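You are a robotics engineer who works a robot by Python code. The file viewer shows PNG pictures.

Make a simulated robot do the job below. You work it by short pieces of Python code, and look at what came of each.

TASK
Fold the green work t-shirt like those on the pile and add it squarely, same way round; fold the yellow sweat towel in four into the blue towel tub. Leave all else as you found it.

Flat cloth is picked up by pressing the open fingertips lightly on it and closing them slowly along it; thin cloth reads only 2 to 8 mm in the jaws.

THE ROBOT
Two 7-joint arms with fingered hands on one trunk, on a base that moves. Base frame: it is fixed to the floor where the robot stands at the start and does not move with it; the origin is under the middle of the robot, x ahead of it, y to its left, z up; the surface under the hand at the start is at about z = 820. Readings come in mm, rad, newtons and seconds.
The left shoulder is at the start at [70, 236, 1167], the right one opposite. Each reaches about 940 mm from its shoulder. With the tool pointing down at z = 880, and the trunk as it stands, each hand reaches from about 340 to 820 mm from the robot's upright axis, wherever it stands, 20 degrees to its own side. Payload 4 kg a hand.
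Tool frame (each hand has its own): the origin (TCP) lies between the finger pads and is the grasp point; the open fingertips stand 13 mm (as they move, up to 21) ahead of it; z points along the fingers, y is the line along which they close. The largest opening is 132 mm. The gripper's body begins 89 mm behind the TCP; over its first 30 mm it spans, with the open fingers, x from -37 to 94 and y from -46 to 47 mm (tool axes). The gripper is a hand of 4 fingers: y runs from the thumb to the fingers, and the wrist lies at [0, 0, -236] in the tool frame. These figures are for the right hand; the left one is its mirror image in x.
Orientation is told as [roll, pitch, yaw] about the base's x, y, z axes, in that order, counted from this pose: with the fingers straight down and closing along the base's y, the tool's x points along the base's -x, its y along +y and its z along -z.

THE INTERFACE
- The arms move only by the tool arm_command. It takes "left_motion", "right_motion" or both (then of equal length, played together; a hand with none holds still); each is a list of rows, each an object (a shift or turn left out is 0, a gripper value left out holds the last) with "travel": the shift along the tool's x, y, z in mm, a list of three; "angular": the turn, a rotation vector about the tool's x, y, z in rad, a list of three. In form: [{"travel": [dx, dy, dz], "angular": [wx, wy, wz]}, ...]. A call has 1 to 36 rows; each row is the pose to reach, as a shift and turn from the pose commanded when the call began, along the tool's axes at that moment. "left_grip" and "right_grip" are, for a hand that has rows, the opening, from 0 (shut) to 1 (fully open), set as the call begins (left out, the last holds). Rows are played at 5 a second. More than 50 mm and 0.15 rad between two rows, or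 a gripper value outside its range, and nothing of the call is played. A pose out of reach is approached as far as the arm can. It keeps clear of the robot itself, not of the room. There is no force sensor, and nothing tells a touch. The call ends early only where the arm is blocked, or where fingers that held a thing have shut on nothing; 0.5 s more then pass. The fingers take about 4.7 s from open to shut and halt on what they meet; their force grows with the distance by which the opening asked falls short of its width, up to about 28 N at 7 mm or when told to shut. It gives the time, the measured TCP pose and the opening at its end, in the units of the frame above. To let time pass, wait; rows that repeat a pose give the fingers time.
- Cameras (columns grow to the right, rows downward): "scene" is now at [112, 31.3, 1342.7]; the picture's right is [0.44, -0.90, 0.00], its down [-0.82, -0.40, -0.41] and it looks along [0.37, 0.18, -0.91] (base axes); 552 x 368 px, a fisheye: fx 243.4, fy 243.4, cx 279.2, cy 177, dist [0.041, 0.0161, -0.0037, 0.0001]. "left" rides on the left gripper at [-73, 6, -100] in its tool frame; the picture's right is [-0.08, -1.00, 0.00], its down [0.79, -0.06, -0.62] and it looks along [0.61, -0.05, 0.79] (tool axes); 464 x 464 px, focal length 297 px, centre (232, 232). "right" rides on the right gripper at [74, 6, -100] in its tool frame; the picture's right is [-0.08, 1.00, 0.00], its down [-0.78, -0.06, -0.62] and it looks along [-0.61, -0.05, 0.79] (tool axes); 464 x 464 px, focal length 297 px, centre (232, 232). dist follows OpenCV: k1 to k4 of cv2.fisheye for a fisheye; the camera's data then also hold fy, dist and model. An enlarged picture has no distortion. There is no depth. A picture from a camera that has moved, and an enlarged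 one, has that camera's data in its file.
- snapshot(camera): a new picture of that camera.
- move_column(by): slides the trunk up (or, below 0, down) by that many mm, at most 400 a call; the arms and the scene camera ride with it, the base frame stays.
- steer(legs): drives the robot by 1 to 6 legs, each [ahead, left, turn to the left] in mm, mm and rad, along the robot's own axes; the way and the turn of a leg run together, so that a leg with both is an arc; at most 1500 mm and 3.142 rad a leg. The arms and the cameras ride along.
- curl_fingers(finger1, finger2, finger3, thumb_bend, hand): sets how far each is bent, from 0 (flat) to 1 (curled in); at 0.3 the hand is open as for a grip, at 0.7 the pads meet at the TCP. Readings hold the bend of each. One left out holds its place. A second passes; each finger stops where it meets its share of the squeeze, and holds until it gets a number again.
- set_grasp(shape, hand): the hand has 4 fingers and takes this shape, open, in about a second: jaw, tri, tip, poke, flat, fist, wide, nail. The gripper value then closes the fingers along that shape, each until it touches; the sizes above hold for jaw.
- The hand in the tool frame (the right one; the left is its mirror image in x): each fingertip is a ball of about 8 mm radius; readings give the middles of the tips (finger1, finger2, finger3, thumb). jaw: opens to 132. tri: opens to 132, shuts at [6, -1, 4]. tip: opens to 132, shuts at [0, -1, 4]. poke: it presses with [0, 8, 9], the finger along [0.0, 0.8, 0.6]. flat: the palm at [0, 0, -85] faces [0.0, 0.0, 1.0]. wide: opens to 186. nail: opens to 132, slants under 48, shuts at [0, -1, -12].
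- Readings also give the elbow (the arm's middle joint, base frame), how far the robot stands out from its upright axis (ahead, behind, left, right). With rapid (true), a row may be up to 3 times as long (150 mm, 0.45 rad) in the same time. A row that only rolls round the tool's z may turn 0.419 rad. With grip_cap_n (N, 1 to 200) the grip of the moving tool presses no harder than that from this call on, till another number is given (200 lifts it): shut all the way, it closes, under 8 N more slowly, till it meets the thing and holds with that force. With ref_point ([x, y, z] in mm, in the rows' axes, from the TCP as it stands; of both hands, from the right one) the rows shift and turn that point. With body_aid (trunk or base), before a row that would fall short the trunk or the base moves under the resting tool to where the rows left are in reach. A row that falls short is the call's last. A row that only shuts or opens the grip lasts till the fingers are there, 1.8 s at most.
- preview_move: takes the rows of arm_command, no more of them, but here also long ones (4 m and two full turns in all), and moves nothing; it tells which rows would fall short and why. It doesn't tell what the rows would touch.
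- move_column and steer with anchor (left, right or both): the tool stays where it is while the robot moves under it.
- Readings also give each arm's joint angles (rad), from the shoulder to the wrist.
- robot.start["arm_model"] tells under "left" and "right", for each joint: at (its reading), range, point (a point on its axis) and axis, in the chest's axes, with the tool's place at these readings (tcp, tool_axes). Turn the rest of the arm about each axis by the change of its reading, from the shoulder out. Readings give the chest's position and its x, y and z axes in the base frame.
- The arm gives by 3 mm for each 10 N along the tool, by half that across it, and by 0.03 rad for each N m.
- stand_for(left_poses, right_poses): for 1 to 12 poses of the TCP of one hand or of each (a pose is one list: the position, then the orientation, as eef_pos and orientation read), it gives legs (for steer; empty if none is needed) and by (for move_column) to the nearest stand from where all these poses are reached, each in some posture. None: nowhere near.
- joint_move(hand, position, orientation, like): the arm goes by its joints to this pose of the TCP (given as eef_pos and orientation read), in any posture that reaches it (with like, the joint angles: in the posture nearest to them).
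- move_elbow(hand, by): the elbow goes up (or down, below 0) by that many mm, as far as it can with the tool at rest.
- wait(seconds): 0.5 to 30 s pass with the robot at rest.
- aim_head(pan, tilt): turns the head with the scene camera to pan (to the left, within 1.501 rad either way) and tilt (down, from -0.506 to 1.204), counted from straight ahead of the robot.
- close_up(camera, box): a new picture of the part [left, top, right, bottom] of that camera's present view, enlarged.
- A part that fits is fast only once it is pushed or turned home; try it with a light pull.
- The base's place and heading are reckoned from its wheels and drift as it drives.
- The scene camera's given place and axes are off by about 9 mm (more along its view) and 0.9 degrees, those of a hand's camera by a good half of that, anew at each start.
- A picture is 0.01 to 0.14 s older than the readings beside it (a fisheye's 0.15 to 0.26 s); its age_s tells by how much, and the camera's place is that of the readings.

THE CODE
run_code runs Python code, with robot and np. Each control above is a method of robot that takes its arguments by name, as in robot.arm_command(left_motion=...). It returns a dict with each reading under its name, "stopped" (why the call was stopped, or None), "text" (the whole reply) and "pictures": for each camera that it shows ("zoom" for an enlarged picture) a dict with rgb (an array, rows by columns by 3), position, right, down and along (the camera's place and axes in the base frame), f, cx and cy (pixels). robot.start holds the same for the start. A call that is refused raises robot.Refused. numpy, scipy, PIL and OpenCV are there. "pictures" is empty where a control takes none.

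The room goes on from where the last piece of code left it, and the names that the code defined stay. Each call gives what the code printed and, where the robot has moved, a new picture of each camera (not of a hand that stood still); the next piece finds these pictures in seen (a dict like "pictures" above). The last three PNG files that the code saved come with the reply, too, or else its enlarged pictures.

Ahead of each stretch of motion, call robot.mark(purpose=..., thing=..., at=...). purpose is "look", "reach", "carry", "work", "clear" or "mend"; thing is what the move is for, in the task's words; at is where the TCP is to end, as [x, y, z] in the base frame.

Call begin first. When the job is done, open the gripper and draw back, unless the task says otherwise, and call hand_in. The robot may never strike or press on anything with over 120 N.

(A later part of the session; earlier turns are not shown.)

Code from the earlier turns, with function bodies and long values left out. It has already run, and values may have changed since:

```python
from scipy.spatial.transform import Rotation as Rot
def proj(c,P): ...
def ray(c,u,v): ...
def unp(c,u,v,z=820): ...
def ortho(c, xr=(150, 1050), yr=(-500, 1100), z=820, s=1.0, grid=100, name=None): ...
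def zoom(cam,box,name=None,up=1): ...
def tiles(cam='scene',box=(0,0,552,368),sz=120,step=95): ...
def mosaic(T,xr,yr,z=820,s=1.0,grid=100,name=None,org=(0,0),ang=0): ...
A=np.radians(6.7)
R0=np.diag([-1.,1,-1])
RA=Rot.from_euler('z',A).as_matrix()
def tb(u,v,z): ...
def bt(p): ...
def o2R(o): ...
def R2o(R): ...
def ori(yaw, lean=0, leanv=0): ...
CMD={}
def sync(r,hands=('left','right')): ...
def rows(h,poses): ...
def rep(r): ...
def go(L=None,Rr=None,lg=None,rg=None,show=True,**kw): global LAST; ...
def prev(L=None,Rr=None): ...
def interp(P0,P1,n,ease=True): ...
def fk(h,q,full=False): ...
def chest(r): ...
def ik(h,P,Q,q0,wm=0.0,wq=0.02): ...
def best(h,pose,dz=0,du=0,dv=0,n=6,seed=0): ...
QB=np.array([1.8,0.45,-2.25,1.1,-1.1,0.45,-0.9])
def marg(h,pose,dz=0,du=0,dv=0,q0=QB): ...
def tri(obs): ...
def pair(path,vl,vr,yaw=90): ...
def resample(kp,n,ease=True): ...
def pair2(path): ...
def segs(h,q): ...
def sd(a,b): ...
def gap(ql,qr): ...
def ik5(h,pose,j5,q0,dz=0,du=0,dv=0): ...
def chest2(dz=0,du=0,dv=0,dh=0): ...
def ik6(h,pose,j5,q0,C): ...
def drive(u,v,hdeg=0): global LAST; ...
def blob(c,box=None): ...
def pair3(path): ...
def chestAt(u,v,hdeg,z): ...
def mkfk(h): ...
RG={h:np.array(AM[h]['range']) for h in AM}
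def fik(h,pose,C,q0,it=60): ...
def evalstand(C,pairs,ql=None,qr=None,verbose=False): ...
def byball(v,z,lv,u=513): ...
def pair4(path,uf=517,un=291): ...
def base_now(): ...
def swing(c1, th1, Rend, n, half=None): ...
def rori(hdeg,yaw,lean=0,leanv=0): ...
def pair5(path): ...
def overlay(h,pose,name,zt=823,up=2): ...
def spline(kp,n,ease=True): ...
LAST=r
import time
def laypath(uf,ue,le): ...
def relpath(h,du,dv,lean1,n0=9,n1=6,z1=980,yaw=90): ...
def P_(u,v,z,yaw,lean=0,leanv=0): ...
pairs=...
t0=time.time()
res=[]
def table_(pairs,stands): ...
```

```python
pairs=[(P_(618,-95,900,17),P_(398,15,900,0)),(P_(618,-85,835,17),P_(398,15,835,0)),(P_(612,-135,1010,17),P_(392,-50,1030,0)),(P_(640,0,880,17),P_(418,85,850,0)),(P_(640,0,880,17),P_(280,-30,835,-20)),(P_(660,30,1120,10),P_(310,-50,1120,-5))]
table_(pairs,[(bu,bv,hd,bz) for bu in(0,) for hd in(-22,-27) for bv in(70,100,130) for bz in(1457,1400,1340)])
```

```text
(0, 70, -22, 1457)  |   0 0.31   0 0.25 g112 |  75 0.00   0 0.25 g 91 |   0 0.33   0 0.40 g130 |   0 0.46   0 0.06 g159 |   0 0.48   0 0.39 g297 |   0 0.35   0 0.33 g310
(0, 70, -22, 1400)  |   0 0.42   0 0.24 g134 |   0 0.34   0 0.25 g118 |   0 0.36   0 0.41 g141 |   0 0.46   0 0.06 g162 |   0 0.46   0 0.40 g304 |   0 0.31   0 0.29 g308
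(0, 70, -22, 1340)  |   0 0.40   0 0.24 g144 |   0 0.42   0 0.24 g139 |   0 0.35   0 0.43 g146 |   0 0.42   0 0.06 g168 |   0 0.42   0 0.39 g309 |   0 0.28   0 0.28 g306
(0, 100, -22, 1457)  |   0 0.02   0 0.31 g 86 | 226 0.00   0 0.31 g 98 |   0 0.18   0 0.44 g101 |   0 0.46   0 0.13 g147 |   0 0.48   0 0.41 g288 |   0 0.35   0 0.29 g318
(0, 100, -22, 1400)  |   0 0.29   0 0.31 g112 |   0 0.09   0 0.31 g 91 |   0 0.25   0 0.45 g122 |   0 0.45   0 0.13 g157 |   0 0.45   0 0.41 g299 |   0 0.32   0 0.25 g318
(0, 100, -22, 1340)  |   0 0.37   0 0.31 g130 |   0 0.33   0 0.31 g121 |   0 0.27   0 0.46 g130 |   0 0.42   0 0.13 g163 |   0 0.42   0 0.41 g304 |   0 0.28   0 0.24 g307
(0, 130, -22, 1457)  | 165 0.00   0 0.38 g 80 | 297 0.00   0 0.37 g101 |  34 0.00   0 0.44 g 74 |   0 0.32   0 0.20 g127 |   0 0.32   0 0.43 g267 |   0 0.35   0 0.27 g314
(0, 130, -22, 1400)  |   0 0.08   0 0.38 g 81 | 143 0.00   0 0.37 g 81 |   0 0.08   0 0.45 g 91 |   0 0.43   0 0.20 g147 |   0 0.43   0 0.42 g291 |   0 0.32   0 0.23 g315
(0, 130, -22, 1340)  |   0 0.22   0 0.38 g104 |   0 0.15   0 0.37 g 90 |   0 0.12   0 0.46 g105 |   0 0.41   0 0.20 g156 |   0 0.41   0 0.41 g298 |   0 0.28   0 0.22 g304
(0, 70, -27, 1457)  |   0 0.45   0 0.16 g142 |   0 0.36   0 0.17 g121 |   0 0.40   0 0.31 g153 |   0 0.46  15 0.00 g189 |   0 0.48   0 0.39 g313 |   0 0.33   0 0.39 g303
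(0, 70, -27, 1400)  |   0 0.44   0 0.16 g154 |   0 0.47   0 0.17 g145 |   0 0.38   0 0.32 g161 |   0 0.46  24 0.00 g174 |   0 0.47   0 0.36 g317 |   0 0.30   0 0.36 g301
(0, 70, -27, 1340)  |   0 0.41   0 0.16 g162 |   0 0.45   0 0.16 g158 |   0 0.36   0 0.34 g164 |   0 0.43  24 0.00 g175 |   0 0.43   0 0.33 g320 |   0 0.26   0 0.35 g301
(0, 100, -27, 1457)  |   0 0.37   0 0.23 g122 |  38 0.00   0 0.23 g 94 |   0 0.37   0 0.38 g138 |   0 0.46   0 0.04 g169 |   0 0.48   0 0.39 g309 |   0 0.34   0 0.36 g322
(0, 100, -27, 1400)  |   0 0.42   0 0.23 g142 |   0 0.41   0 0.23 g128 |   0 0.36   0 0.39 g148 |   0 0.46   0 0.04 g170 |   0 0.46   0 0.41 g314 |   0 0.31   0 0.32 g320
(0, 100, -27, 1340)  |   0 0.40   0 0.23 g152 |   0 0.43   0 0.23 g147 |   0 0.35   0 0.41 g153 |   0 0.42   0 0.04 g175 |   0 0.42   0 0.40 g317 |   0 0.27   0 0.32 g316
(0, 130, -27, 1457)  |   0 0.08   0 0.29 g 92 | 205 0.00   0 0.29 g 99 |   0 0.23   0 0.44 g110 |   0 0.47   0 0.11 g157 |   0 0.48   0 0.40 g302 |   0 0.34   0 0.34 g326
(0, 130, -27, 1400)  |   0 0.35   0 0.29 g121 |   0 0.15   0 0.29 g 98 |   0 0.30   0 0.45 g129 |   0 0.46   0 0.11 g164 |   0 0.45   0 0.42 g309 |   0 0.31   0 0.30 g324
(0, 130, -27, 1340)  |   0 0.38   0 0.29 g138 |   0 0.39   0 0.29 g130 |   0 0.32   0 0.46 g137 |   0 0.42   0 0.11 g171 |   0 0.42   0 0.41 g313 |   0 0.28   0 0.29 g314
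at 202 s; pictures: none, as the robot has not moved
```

```python
robot.mark(purpose='mend',thing='green work t-shirt',at=[float(x) for x in tb(618,-95,915)])
r=drive(0,85,-25);sync(r)
L=interp(CMD['left'],P_(618,-105,1005,17),14);Rr=interp(CMD['right'],P_(398,10,1005,0),14)
pv=prev(L,Rr)
```

```text
base [ 6.1 82.   0. ] -24.58 None
t 204.3 stopped None
left uvz [406.4 237.2 979.1] err [-5.   3.4 -0.9] rot [-0.001 -0.     0.   ] w 59.2 bend [0.52, 0.52, 0.52, 0.52]
   tips [[-23.3, 37.4, 5.3], [-0.6, 36.5, 4.5], [22.8, 37.8, 4.7], [0.0, -38.9, 4.1]] j [1.103, 1.333, -1.826, 2.374, -0.969, -0.707, -0.737]
right uvz [ 138.4 -257.   978.8] err [-3.8  2.9 -1.2] rot [ 0.001 -0.002  0.004] w 59.7 bend [0.52, 0.52, 0.52, 0.52]
   tips [[23.1, 38.1, 4.9], [0.0, 37.8, 5.1], [-23.0, 37.5, 5.4], [0.4, -39.9, 3.2]] j [1.124, 1.14, -1.946, 2.47, -1.07, -0.88, -0.431]
every row is in reach
left fingertips at the last pose, as now bent (base frame): [[632.0, 12.0, 1001.0], [611.0, 2.0, 1001.0], [590.0, -7.0, 1001.0], [642.0, -68.0, 1002.0]]
right fingertips at the last pose, as now bent (base frame): [[366.0, 90.0, 1001.0], [389.0, 93.0, 1001.0], [412.0, 95.0, 1001.0], [398.0, 15.0, 1002.0]]
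at 204 s; pictures: scene, right, left
```

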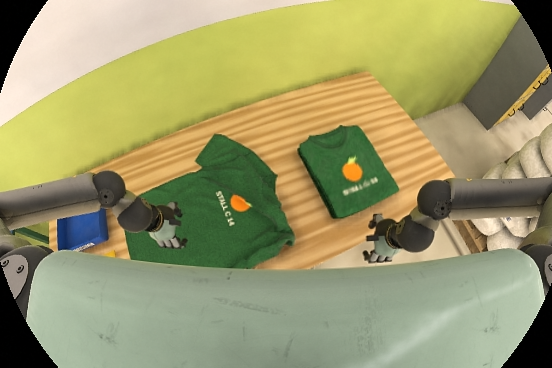

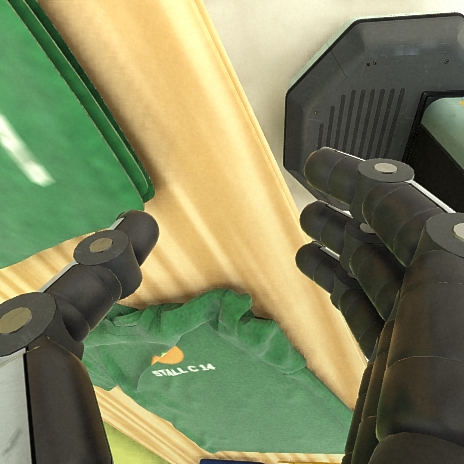

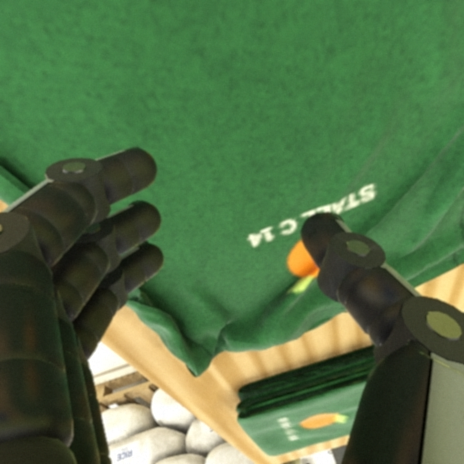

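```python
def curC():
    return np.array(LAST['chest position'],float),np.array(LAST['chest axes'],float).T
def chk(L,Rr,verbose=False):
    return evalstand(curC(),list(zip(L,Rr)),np.array(LAST['left_joint angles']),np.array(LAST['right_joint angles']),verbose)
e=chk(L,Rr);print(e)
if e[2]>125:
    r=go(L,Rr,lg=0.32,rg=0.45)
    r=robot.move_column(by=-85);LAST=r;sync(r);rep(r)
```

```text
(np.float64(6.86555229697101e-13), np.float64(0.05692363349791929), 144)
t 208.2 stopped None
left uvz [ 617.7 -105.6 1005.8] err [-0.3 -0.6  0.8] rot [-0.005 -0.001  0.001] w 42.8 bend [0.57, 0.57, 0.57, 0.57]
   tips [[-23.2, 29.0, 5.5], [-0.1, 28.7, 5.3], [22.3, 29.2, 5.0], [0.2, -31.5, 3.5]] j [1.45, 0.122, -1.862, 0.908, -1.248, 0.087, -1.597]
right uvz [ 396.9    8.6 1006.3] err [-1.1 -1.4  1.3] rot [-0.     0.002  0.001] w 59.7 bend [0.52, 0.52, 0.52, 0.52]
   tips [[23.1, 38.1, 4.9], [0.0, 37.8, 5.1], [-23.0, 37.5, 5.4], [0.4, -39.9, 3.2]] j [1.494, -0.115, -1.932, 1.618, -1.222, -0.096, 1.302]
t 210.0 stopped None
left uvz [ 617.7 -105.3  921.2] err [0. 0. 0.] rot [-0.  0.  0.] w 42.8 bend [0.57, 0.57, 0.57, 0.57]
   tips [[-23.2, 29.0, 5.5], [-0.1, 28.7, 5.3], [22.3, 29.2, 5.0], [0.2, -31.5, 3.5]] j [1.445, 0.12, -1.859, 0.902, -1.248, 0.082, -1.6]
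right uvz [397.    8.8 921.1] err [0. 0. 0.] rot [0. 0. 0.] w 59.7 bend [0.52, 0.52, 0.52, 0.52]
   tips [[23.1, 38.1, 4.9], [0.0, 37.8, 5.1], [-23.0, 37.5, 5.4], [0.4, -39.9, 3.2]] j [1.485, -0.115, -1.93, 1.609, -1.225, -0.103, 1.295]
at 210 s; pictures: scene, right, left
```

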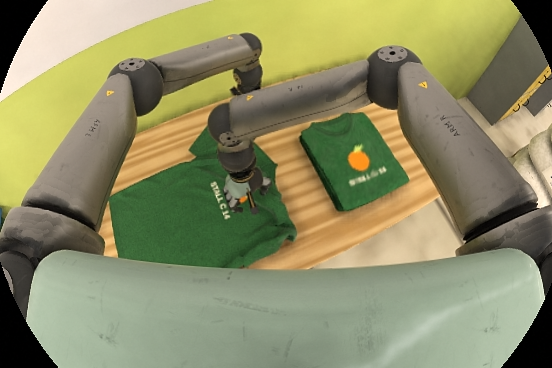

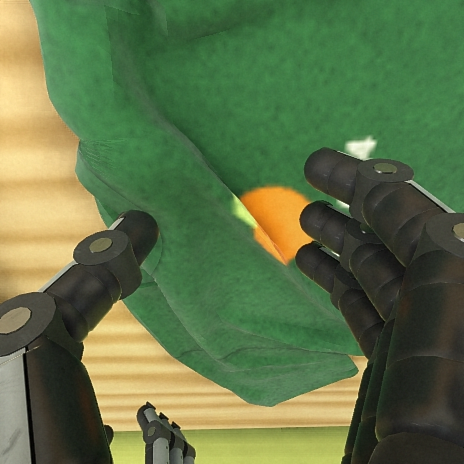

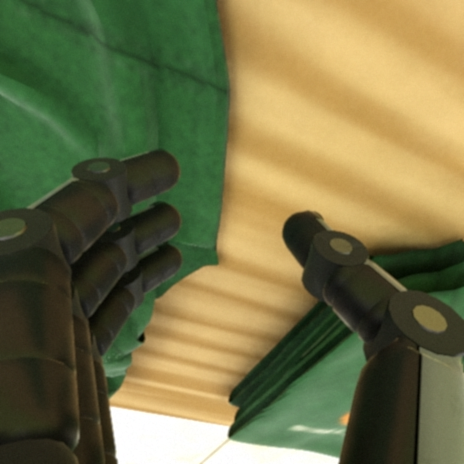

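```python
c=seen['left']
for px in[(230,90),(228,130),(222,200),(217,262),(218,30),(160,293)]: print(px,bt(unp(c,*px,824)).round(1))
overlay('left',P_(628,-80,835,17),'o1.png');overlay('right',P_(400,22,835,0),'o2.png')
Tl=[seen['left']];mosaic(Tl,(480,740),(-180,40),z=824,s=3,grid=20,ang=A,name='m.png');
```

```text
(230, 90) [645.1 -94.3 824. ]
(228, 130) [ 621.8 -102.   824. ]
(222, 200) [ 569.4 -117.3  824. ]
(217, 262) [ 505.5 -136.1  824. ]
(218, 30) [671.  -77.2 824. ]
(160, 293) [444.4 -97.5 824. ]
at 210 s; pictures: o1.png, o2.png, m.png
```

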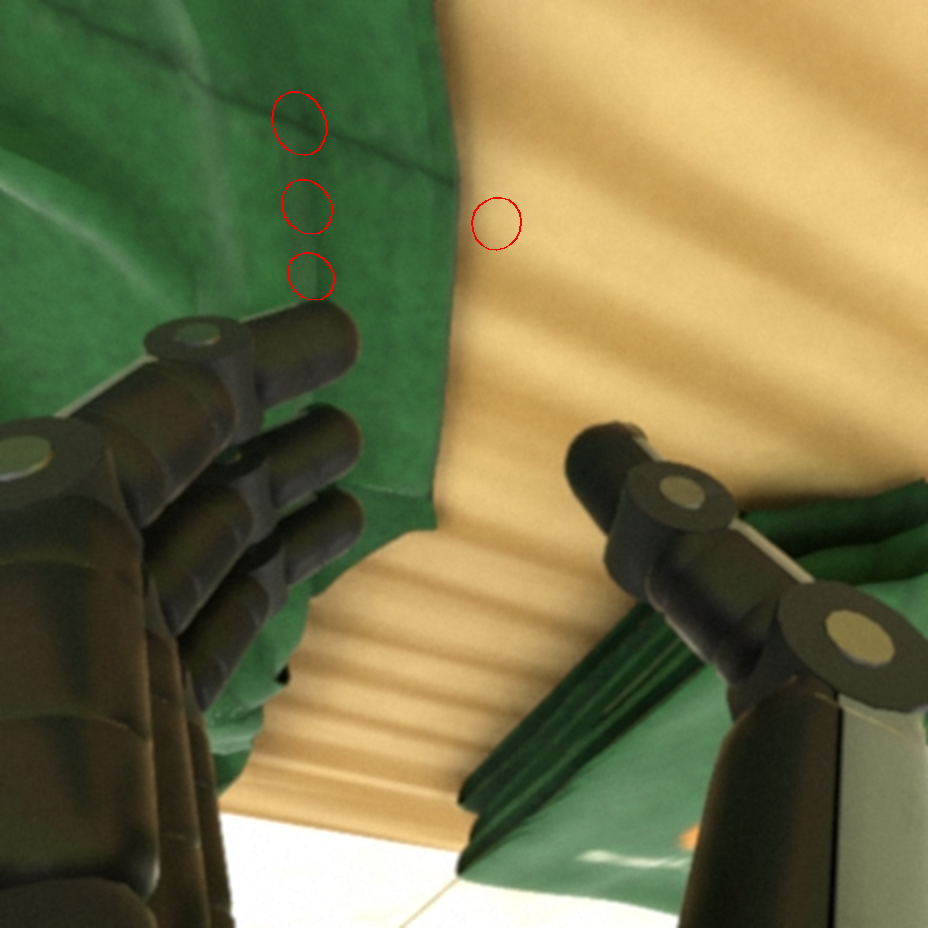

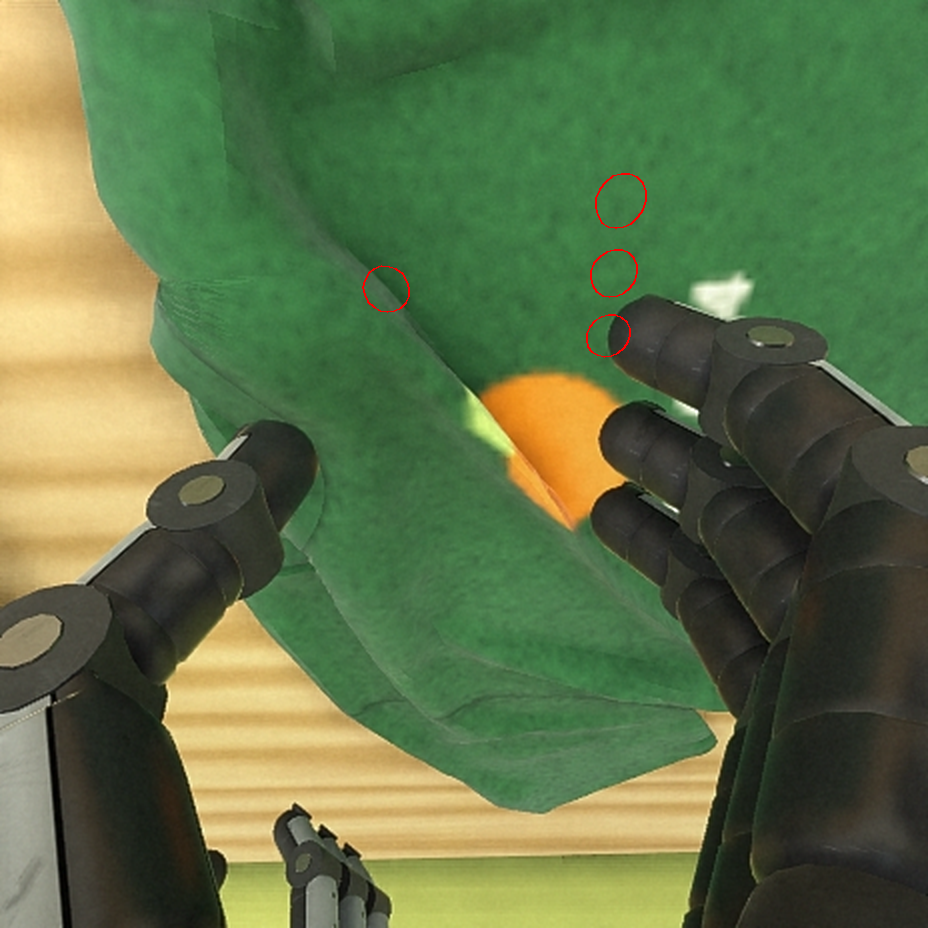

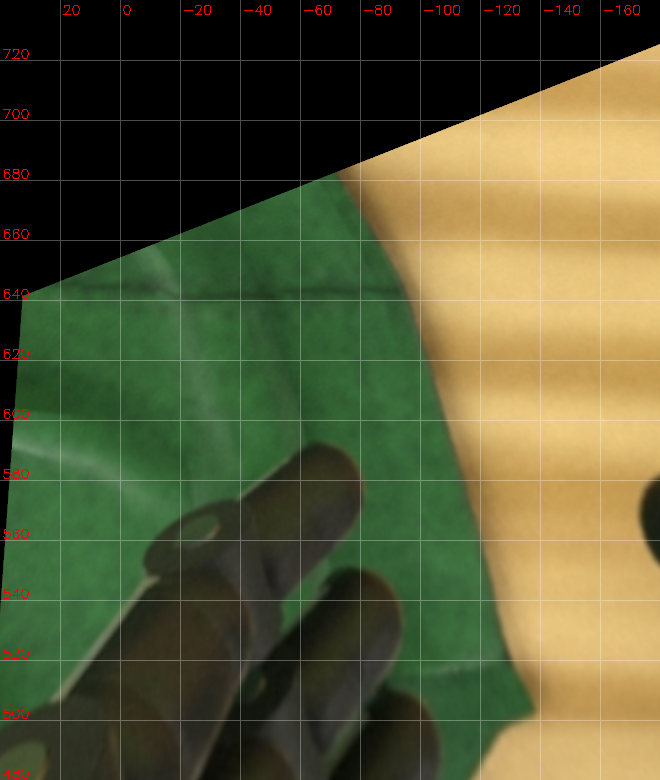

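```python
def path(h,kp,n):
    # kp rows: u,v,z,yaw,lean,leanv ; first row is the present pose
    f=spline(kp,300,ease=False);f=np.vstack([kp[0],f])
    d=np.linalg.norm(np.diff(f[:,:3],axis=0),axis=1)+3*np.linalg.norm(np.diff(f[:,3:],axis=0),axis=1)
    s=np.r_[0,np.cumsum(d)];t=np.arange(1,n+1)/n;t=0.5*t+0.5*(3*t*t-2*t**3)
    P=np.stack([np.interp(t*s[-1],s,f[:,i]) for i in range(6)],1)
    return [P_(*p) for p in P]
L=path('left',np.array([[618,-105,921,17,0,0],[623,-92,862,17,0,0],[622,-76,834.5,17,0,0]],float),7)
Rr=path('right',np.array([[397,9,921,0,0,0],[399,26,862,0,0,0],[400,25,834.5,0,0,0]],float),7)
print(chk(L,Rr))
r=go(L,Rr)
```

```text
(np.float64(4.5344048664807275e-13), np.float64(0.20764979758773325), 137)
t 211.9 stopped None
left uvz [621.3 -75.7 835. ] err [-0.7  0.3  0.5] rot [0.004 0.001 0.003] w 42.5 bend [0.58, 0.57, 0.58, 0.57]
   tips [[-22.5, 28.4, 4.9], [-0.1, 28.7, 5.3], [22.4, 28.3, 5.4], [0.2, -31.5, 3.5]] j [1.304, 0.098, -1.936, 0.749, -1.112, 0.087, -1.691]
right uvz [400.3  25.2 835.4] err [0.3 0.2 0.9] rot [-0.004 -0.     0.   ] w 59.7 bend [0.52, 0.52, 0.52, 0.52]
   tips [[23.1, 38.1, 4.9], [0.0, 37.8, 5.1], [-23.0, 37.5, 5.4], [0.4, -39.9, 3.2]] j [1.321, -0.206, -2.049, 1.377, -1.112, -0.166, 1.175]
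at 212 s; pictures: scene, right, left
```

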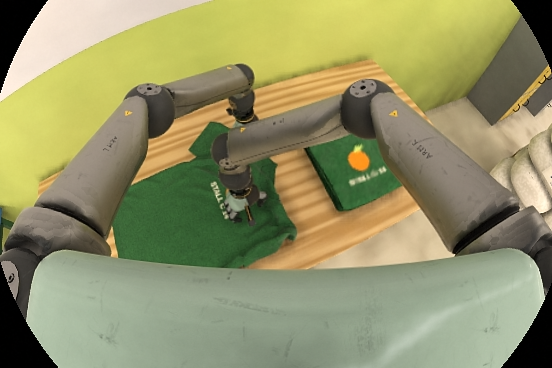

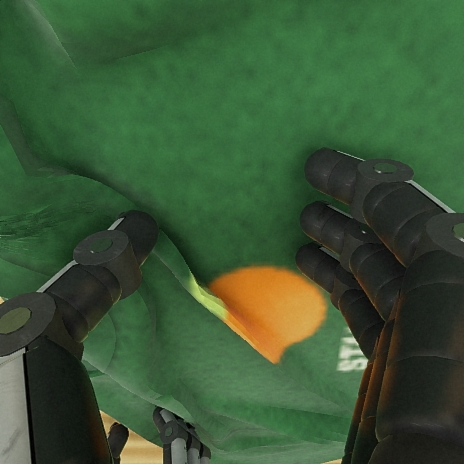

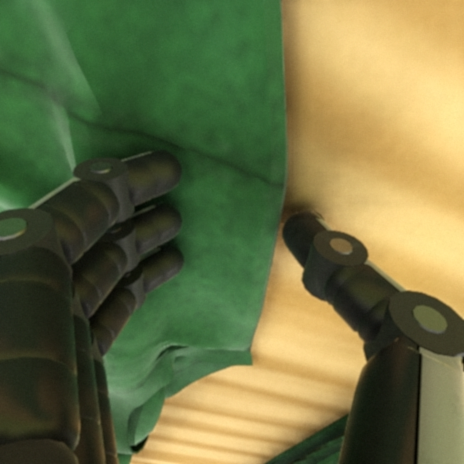

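```python
L=[P_(622,-76,832.5,17)]*12;Rr=[P_(400,25,832.5,0)]*12
r=go(L,Rr,lg=0,rg=0)
```

```text
t 214.8 stopped None
left uvz [621.8 -74.6 835.3] err [-0.2  1.4  2.8] rot [0.004 0.003 0.003] w 0.0 bend [0.7, 0.68, 0.71, 0.7]
   tips [[-22.8, 8.1, 5.4], [-0.7, 10.9, 4.8], [22.6, 3.2, 6.1], [0.7, -10.5, 3.7]] j [1.304, 0.093, -1.939, 0.735, -1.114, 0.098, -1.7]
right uvz [400.6  25.9 835.7] err [0.6 0.9 3.2] rot [-0.006 -0.002  0.002] w 4.9 bend [0.73, 0.72, 0.72, 0.63]
   tips [[23.3, 0.7, 4.6], [1.0, 2.2, 6.8], [-23.0, 2.8, 6.8], [0.5, -22.2, 4.4]] j [1.321, -0.208, -2.049, 1.372, -1.112, -0.166, 1.173]
at 215 s; pictures: scene, right, left
```

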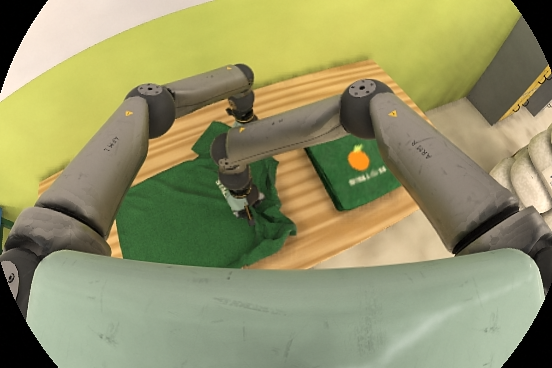

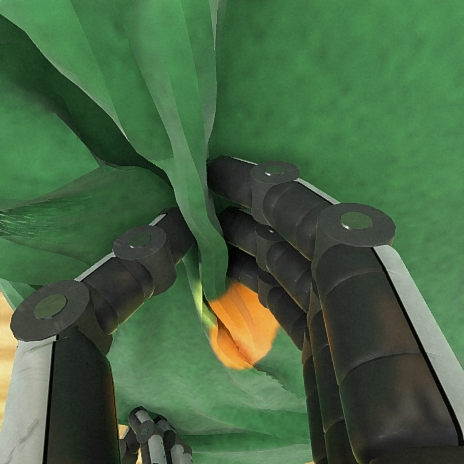

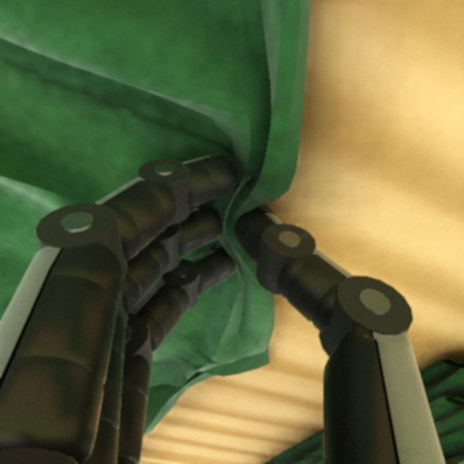

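```python
L=path('left',np.array([[622,-76,833,17,0,0],[620,-84,880,17,0,0],[612,-135,1005,12,0,0]],float),11)
Rr=path('right',np.array([[400,25,833,0,0,0],[399,16,885,0,0,0],[392,-50,1025,0,0,0]],float),11)
print(chk(L,Rr));pv=prev(L,Rr)
if 'every row' in pv['text']:
    r=go(L,Rr)
    zoom('scene',[190,110,340,280],'z.png',2)
```

```text
(np.float64(6.235575118084683e-13), np.float64(0.21428803264828775), 141)
every row is in reach
left fingertips at the last pose, as now bent (base frame): [[648.0, -62.0, 1005.0], [620.0, -51.0, 999.0], [601.0, -68.0, 1000.0], [626.0, -68.0, 1001.0]]
right fingertips at the last pose, as now bent (base frame): [[373.0, -15.0, 1025.0], [395.0, 0.0, 1020.0], [418.0, -5.0, 1023.0], [397.0, -19.0, 1023.0]]
t 218.7 stopped None
left uvz [ 612.9 -135.3 1004.6] err [ 0.9 -0.3 -0.4] rot [0.006 0.005 0.001] w 0.0 bend [0.78, 0.65, 0.77, 0.72]
   tips [[-23.1, -7.7, -1.6], [-0.6, 16.1, 5.8], [23.2, -6.4, -0.6], [0.4, -1.1, 1.4]] j [1.641, 0.045, -1.969, 0.935, -1.293, 0.29, -1.588]
right uvz [ 392.   -50.7 1025. ] err [-0.  -0.7  0. ] rot [-0.     0.002  0.   ] w 0.2 bend [0.79, 0.7, 0.78, 0.67]
   tips [[22.7, -13.5, -2.0], [-0.9, 7.8, 5.6], [-23.2, -9.9, -0.3], [0.1, -9.5, 1.0]] j [1.777, 0.059, -1.892, 1.871, -1.216, 0.105, 1.368]
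at 219 s; pictures: scene, right, left, z.png
```

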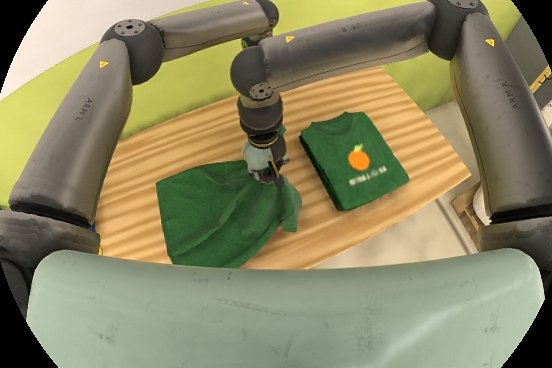

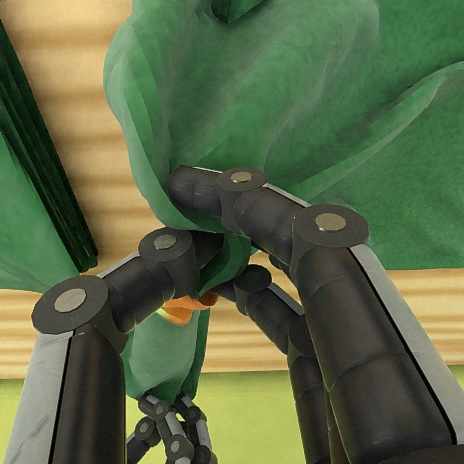

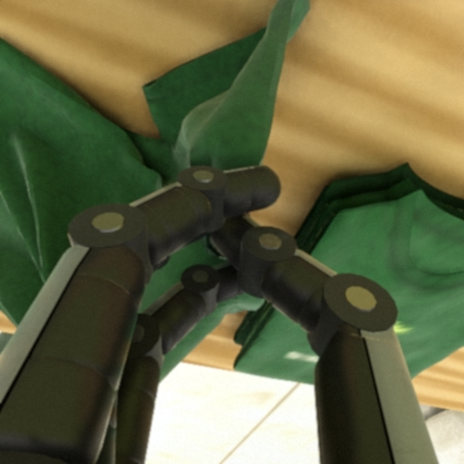

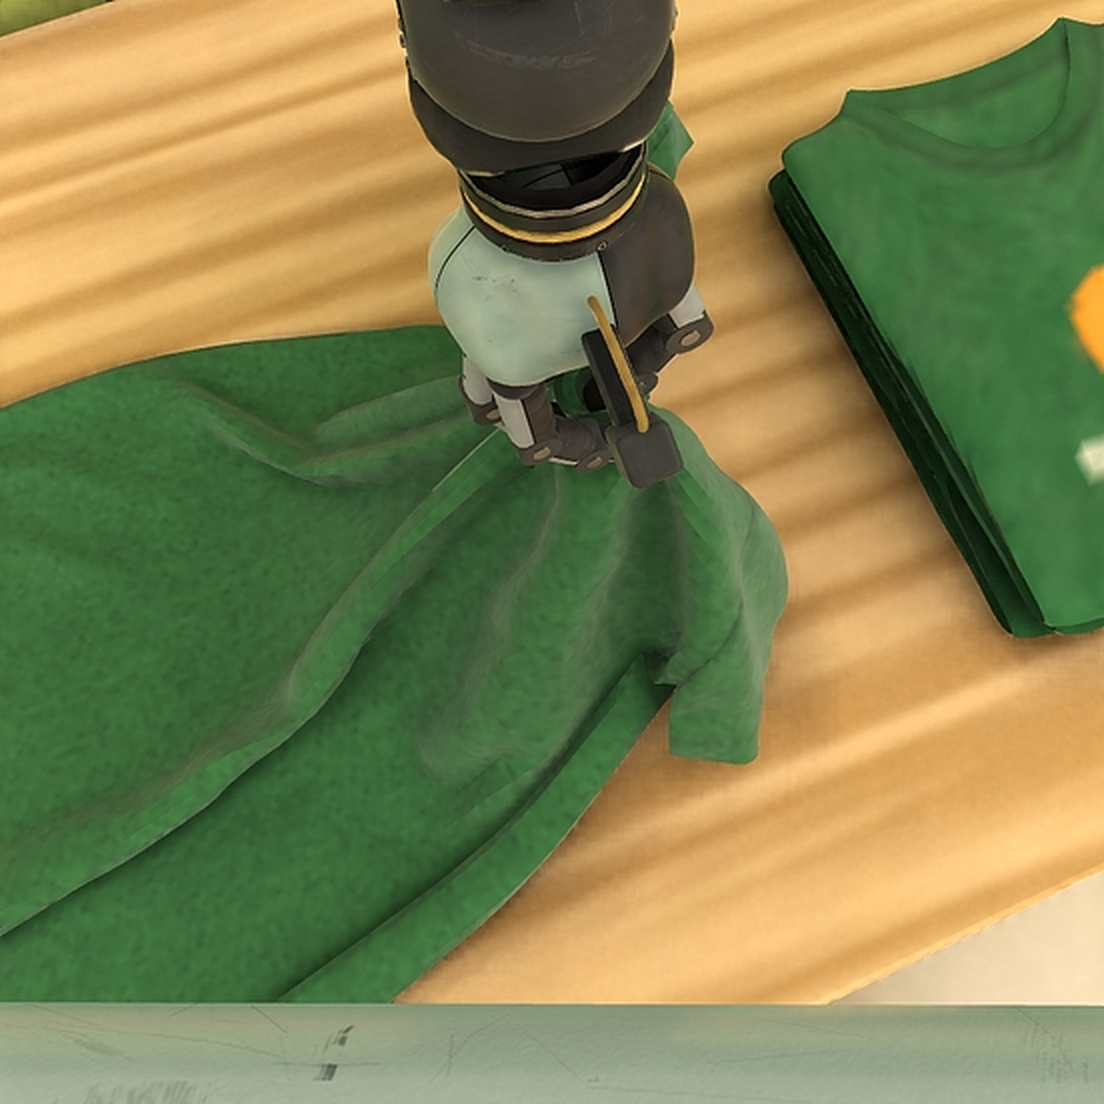

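```python
L=path('left',np.array([[612,-135,1005,12,0,0],[635,-60,955,14,0,0],[652,0,895,17,0,0]],float),11)
Rr=path('right',np.array([[392,-50,1025,0,0,0],[413,25,955,0,0,0],[428,85,858,-5,0,0]],float),11)
print(chk(L,Rr));pv=prev(L,Rr)
if 'every row' in pv['text']:
    r=go(L,Rr)
    zoom('scene',[170,130,320,280],'z.png',2)
```

```text
(np.float64(6.096744576699287e-13), np.float64(0.03324924926311351), 153)
every row is in reach
left fingertips at the last pose, as now bent (base frame): [[672.0, 78.0, 897.0], [641.0, 91.0, 889.0], [629.0, 61.0, 896.0], [648.0, 76.0, 894.0]]
right fingertips at the last pose, as now bent (base frame): [[393.0, 121.0, 860.0], [415.0, 142.0, 852.0], [439.0, 125.0, 858.0], [416.0, 125.0, 857.0]]
t 222.3 stopped None
left uvz [ 6.527e+02 -4.000e-01  8.953e+02] err [ 0.7 -0.4  0.3] rot [0.005 0.001 0.001] w 0.0 bend [0.78, 0.63, 0.78, 0.76]
   tips [[-23.1, -7.7, -1.6], [-0.2, 18.4, 7.7], [22.9, -7.7, -1.3], [0.6, 5.5, -3.3]] j [1.503, 0.349, -2.051, 1.107, -1.091, 0.154, -1.602]
right uvz [427.8  85.5 857.9] err [-0.2  0.5 -0.1] rot [ 0.003 -0.     0.003] w 0.0 bend [0.79, 0.69, 0.79, 0.68]
   tips [[22.7, -13.5, -2.0], [0.5, 8.3, 7.3], [-22.9, -11.5, -1.0], [-0.1, -8.9, 1.1]] j [1.325, -0.372, -1.997, 1.185, -1.173, -0.094, 1.244]
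at 222 s; pictures: scene, right, left, z.png
```

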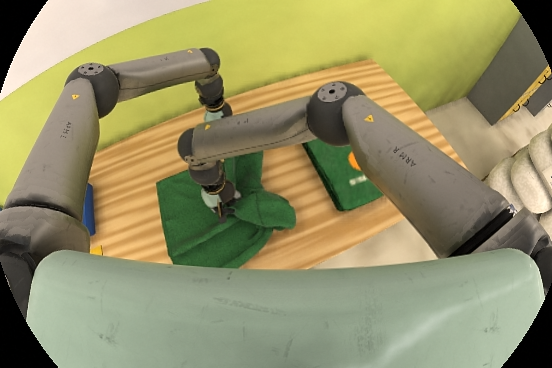

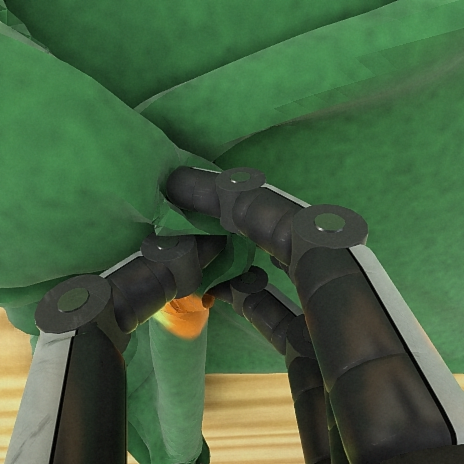

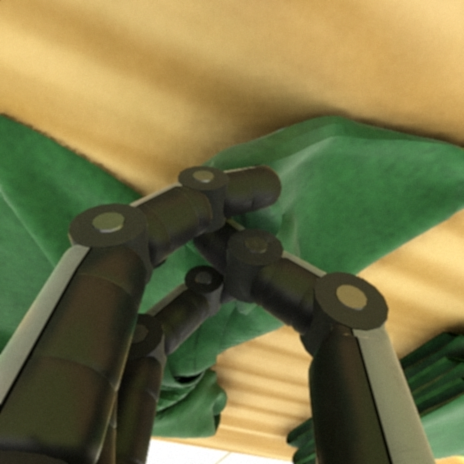

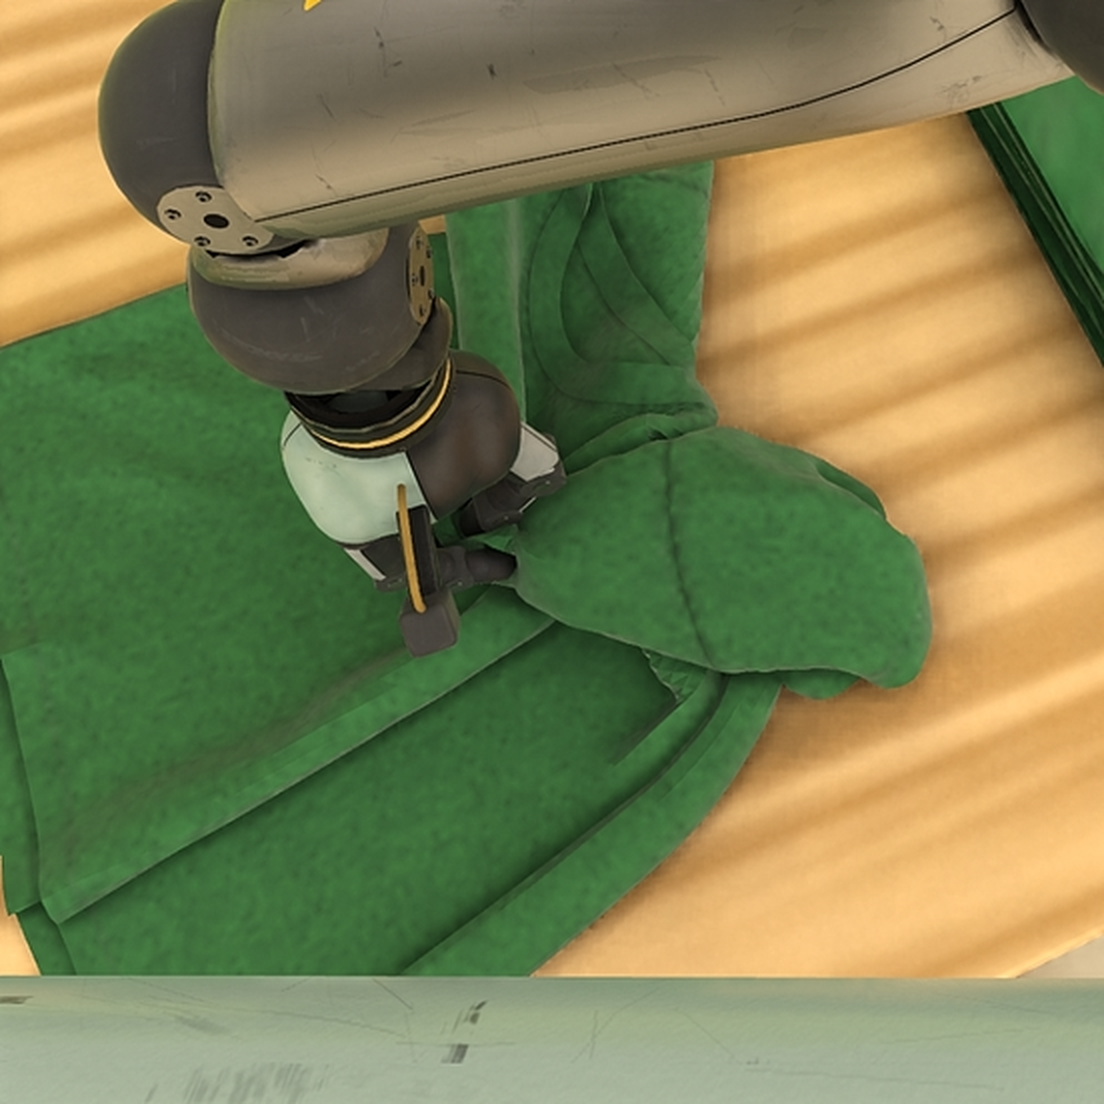

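```python
p=bt(CMD['right'][0])
Rr=[P_(p[0],p[1],p[2]+12*(i/8)**2,-5) for i in range(1,9)]
Rr+=path('right',np.array([[p[0],p[1],p[2]+12,-5,0,0],[415,65,925,-8,0,0],[375,-15,945,-15,0,0]],float),7)
pv=prev(None,Rr)
if 'every row' in pv['text']:
    r=go(None,Rr,rg=0.45)
    zoom('scene',[190,150,320,280],'z.png',2)
    zoom('right',[0,0,464,464],'z2.png',2)
```

```text
every row is in reach
right fingertips at the last pose, as now bent (base frame): [[350.0, 19.0, 947.0], [375.0, 37.0, 938.0], [395.0, 14.0, 946.0], [373.0, 20.0, 944.0]]
t 227.4 stopped None
left uvz [ 6.527e+02 -7.000e-01  8.954e+02] err [ 0.7 -0.7  0.4] rot [ 0.005 -0.     0.001] w 0.0 bend [0.79, 0.61, 0.8, 0.94]
   tips [[-23.2, -12.6, -2.1], [-0.3, 21.0, 9.3], [22.2, -13.8, -1.8], [-0.3, 8.3, -2.8]] j [1.504, 0.351, -2.051, 1.11, -1.091, 0.154, -1.602]
right uvz [374.4 -14.9 945.2] err [-0.6  0.1  0.2] rot [ 0.004 -0.005 -0.002] w 59.3 bend [0.52, 0.52, 0.52, 0.52]
   tips [[22.2, 38.2, 5.4], [0.4, 38.1, 4.4], [-23.7, 38.3, 5.2], [0.3, -38.5, 3.4]] j [1.567, -0.028, -1.93, 1.789, -1.215, -0.087, 1.639]
at 227 s; pictures: scene, right, z.png, z2.png
```

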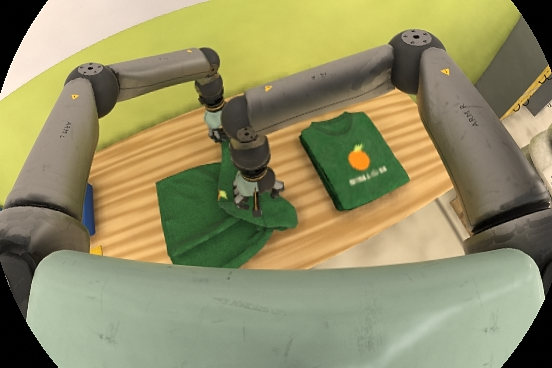

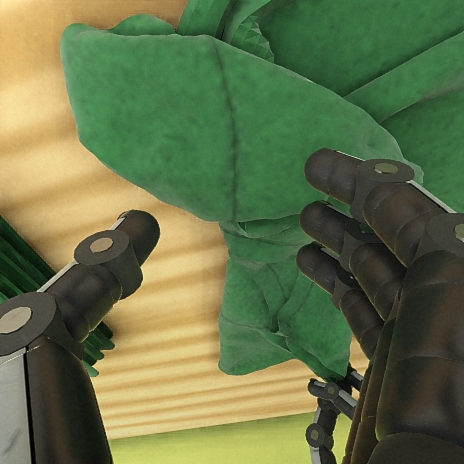

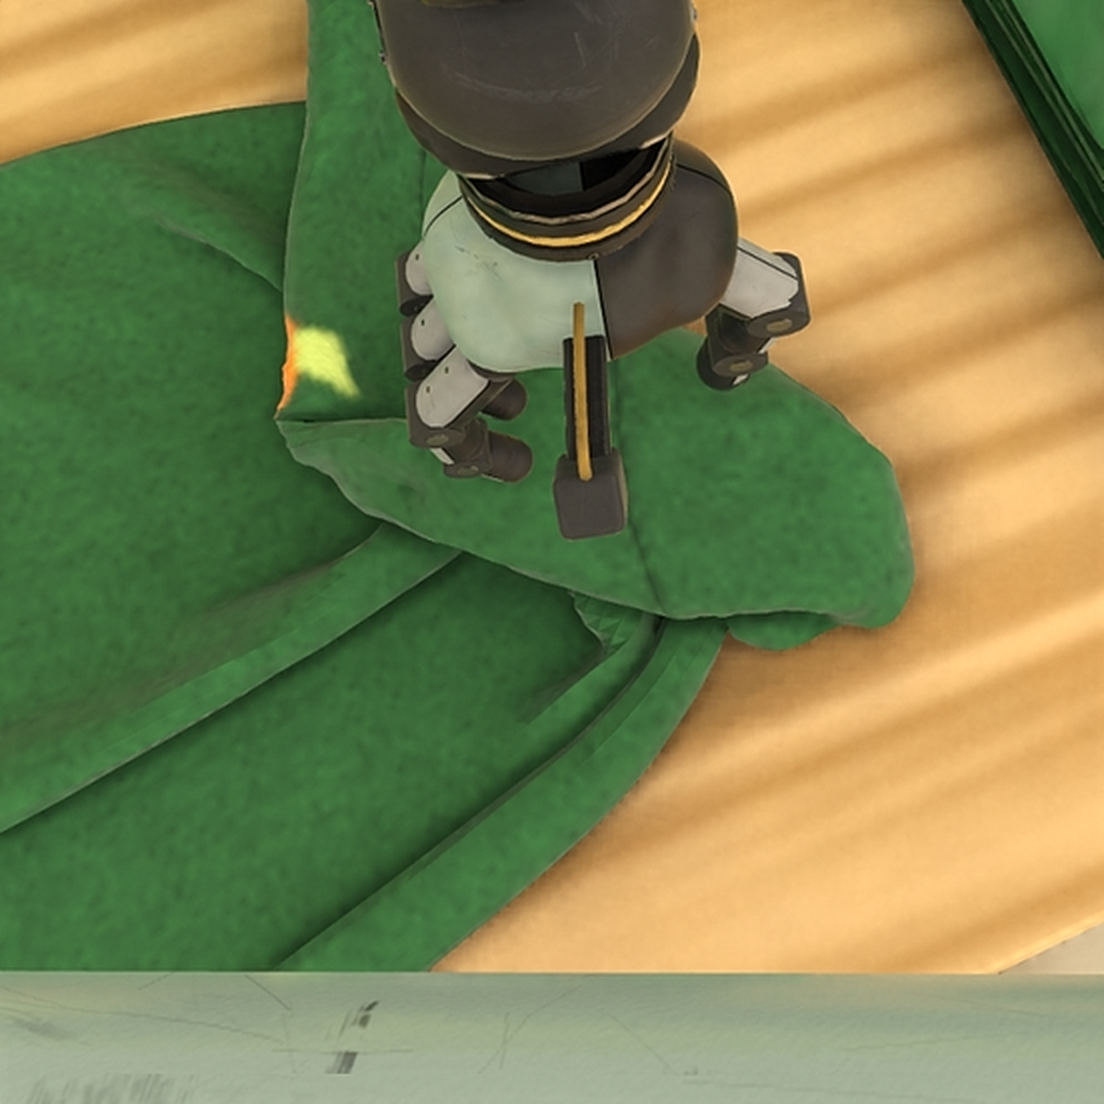

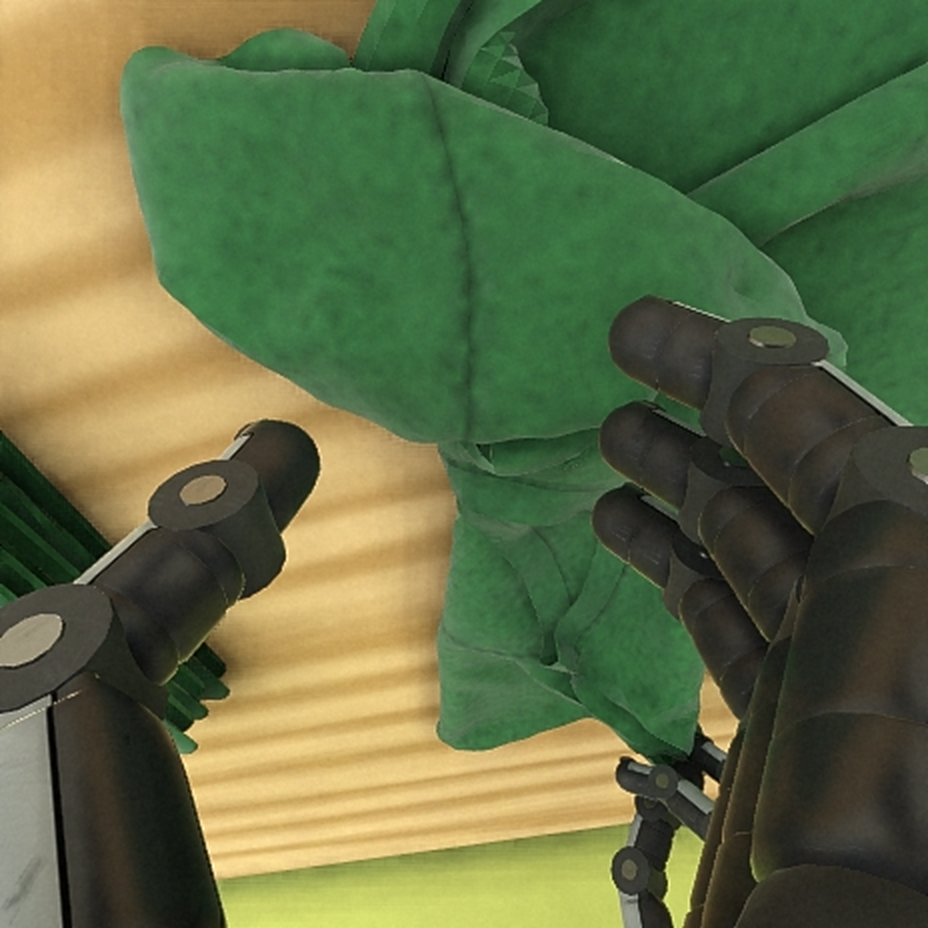

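```python
zoom('left',[140,330,260,450],'z1.png',2)
zoom('right',[190,190,320,320],'z2.png',2)
c=robot.snapshot(camera='right')['pictures']['right']
for px,z in[((236,220),845),((215,37),845),((233,130),850),((70,30),835),((80,140),835),((228,258),826),((420,175),840)]: print(px,bt(unp(c,*px,z)).round(1))
```

```text
(236, 220) [442.5 -35.  845. ]
(215, 37) [318.   -4.6 845. ]
(233, 130) [369.4 -11.9 850. ]
(70, 30) [287.1 -83.9 835. ]
(80, 140) [ 344.2 -119.9  835. ]
(228, 258) [497.5 -62.2 826. ]
(420, 175) [453.4 110.4 840. ]
at 227 s; pictures: z1.png, z2.png
```

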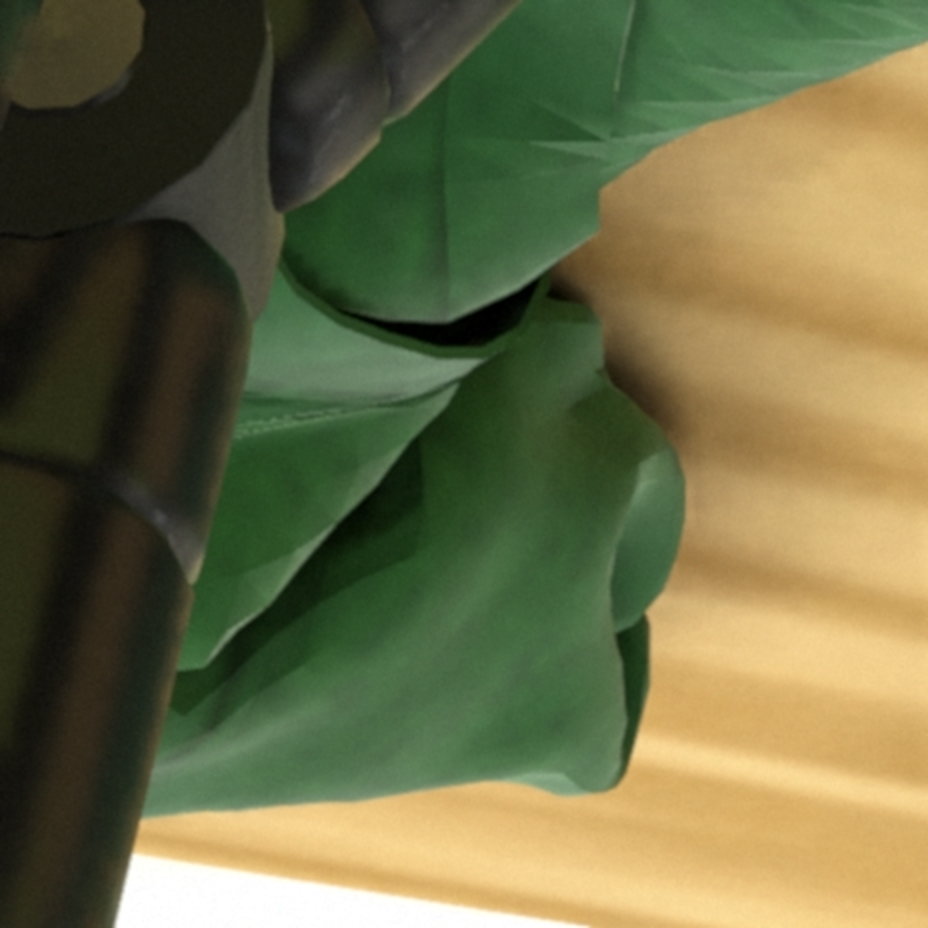

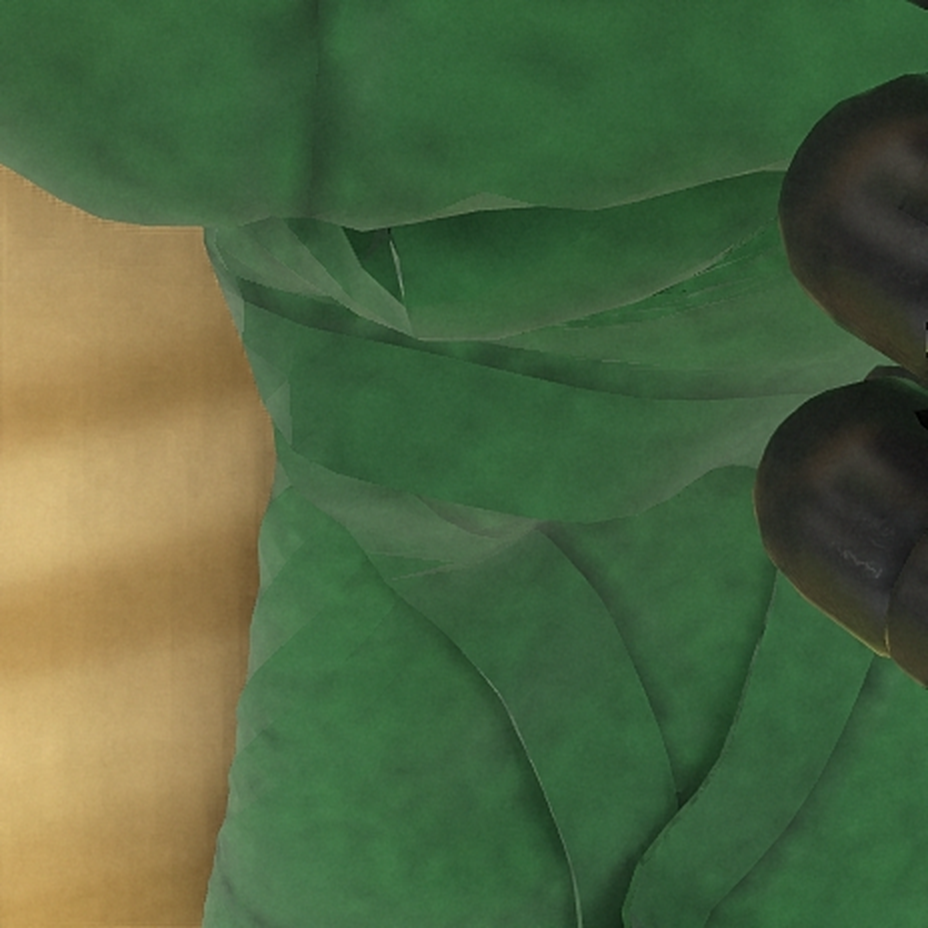

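```python
robot.mark(purpose='mend',thing='green work t-shirt',at=[float(x) for x in tb(470,250,1470)])
r=robot.move_column(by=85);LAST=r;sync(r)
r=drive(-100,150,0);sync(r)
def cur6(h):
    p=bt(CMD[h][0]);M=RA.T@CMD[h][1]@R0.T
    a=Rot.from_matrix(M).as_euler('YXZ',degrees=True)
    return np.r_[p,a[2],a[0],-a[1]]
print(cur6('left').round(1),cur6('right').round(1))
```

```text
base [-101.9  150.7    0. ] -1.09 None
t 231.2 stopped None
left uvz [524.9 333.9 980.9] err [1.2 0.3 1.1] rot [ 0.001 -0.002 -0.001] w 0.0 bend [0.79, 0.61, 0.8, 0.94]
   tips [[-23.2, -12.6, -2.1], [-0.3, 21.0, 9.3], [22.2, -13.8, -1.8], [-0.3, 8.3, -2.8]] j [1.504, 0.353, -2.053, 1.114, -1.089, 0.154, -1.6]
right uvz [ 276.2  210.4 1029.9] err [0.1 1.5 0.5] rot [-0.003 -0.001 -0.001] w 59.3 bend [0.52, 0.52, 0.52, 0.52]
   tips [[22.2, 38.2, 5.4], [0.4, 38.1, 4.4], [-23.7, 38.3, 5.2], [0.3, -38.5, 3.4]] j [1.567, -0.03, -1.932, 1.785, -1.215, -0.087, 1.635]
[ 5.249e+02  3.339e+02  9.809e+02  4.050e+01  1.000e-01 -2.000e-01] [ 2.7620e+02  2.1040e+02  1.0299e+03  8.4000e+00 -2.0000e-01 -1.0000e-01]
at 231 s; pictures: scene, right, left
```

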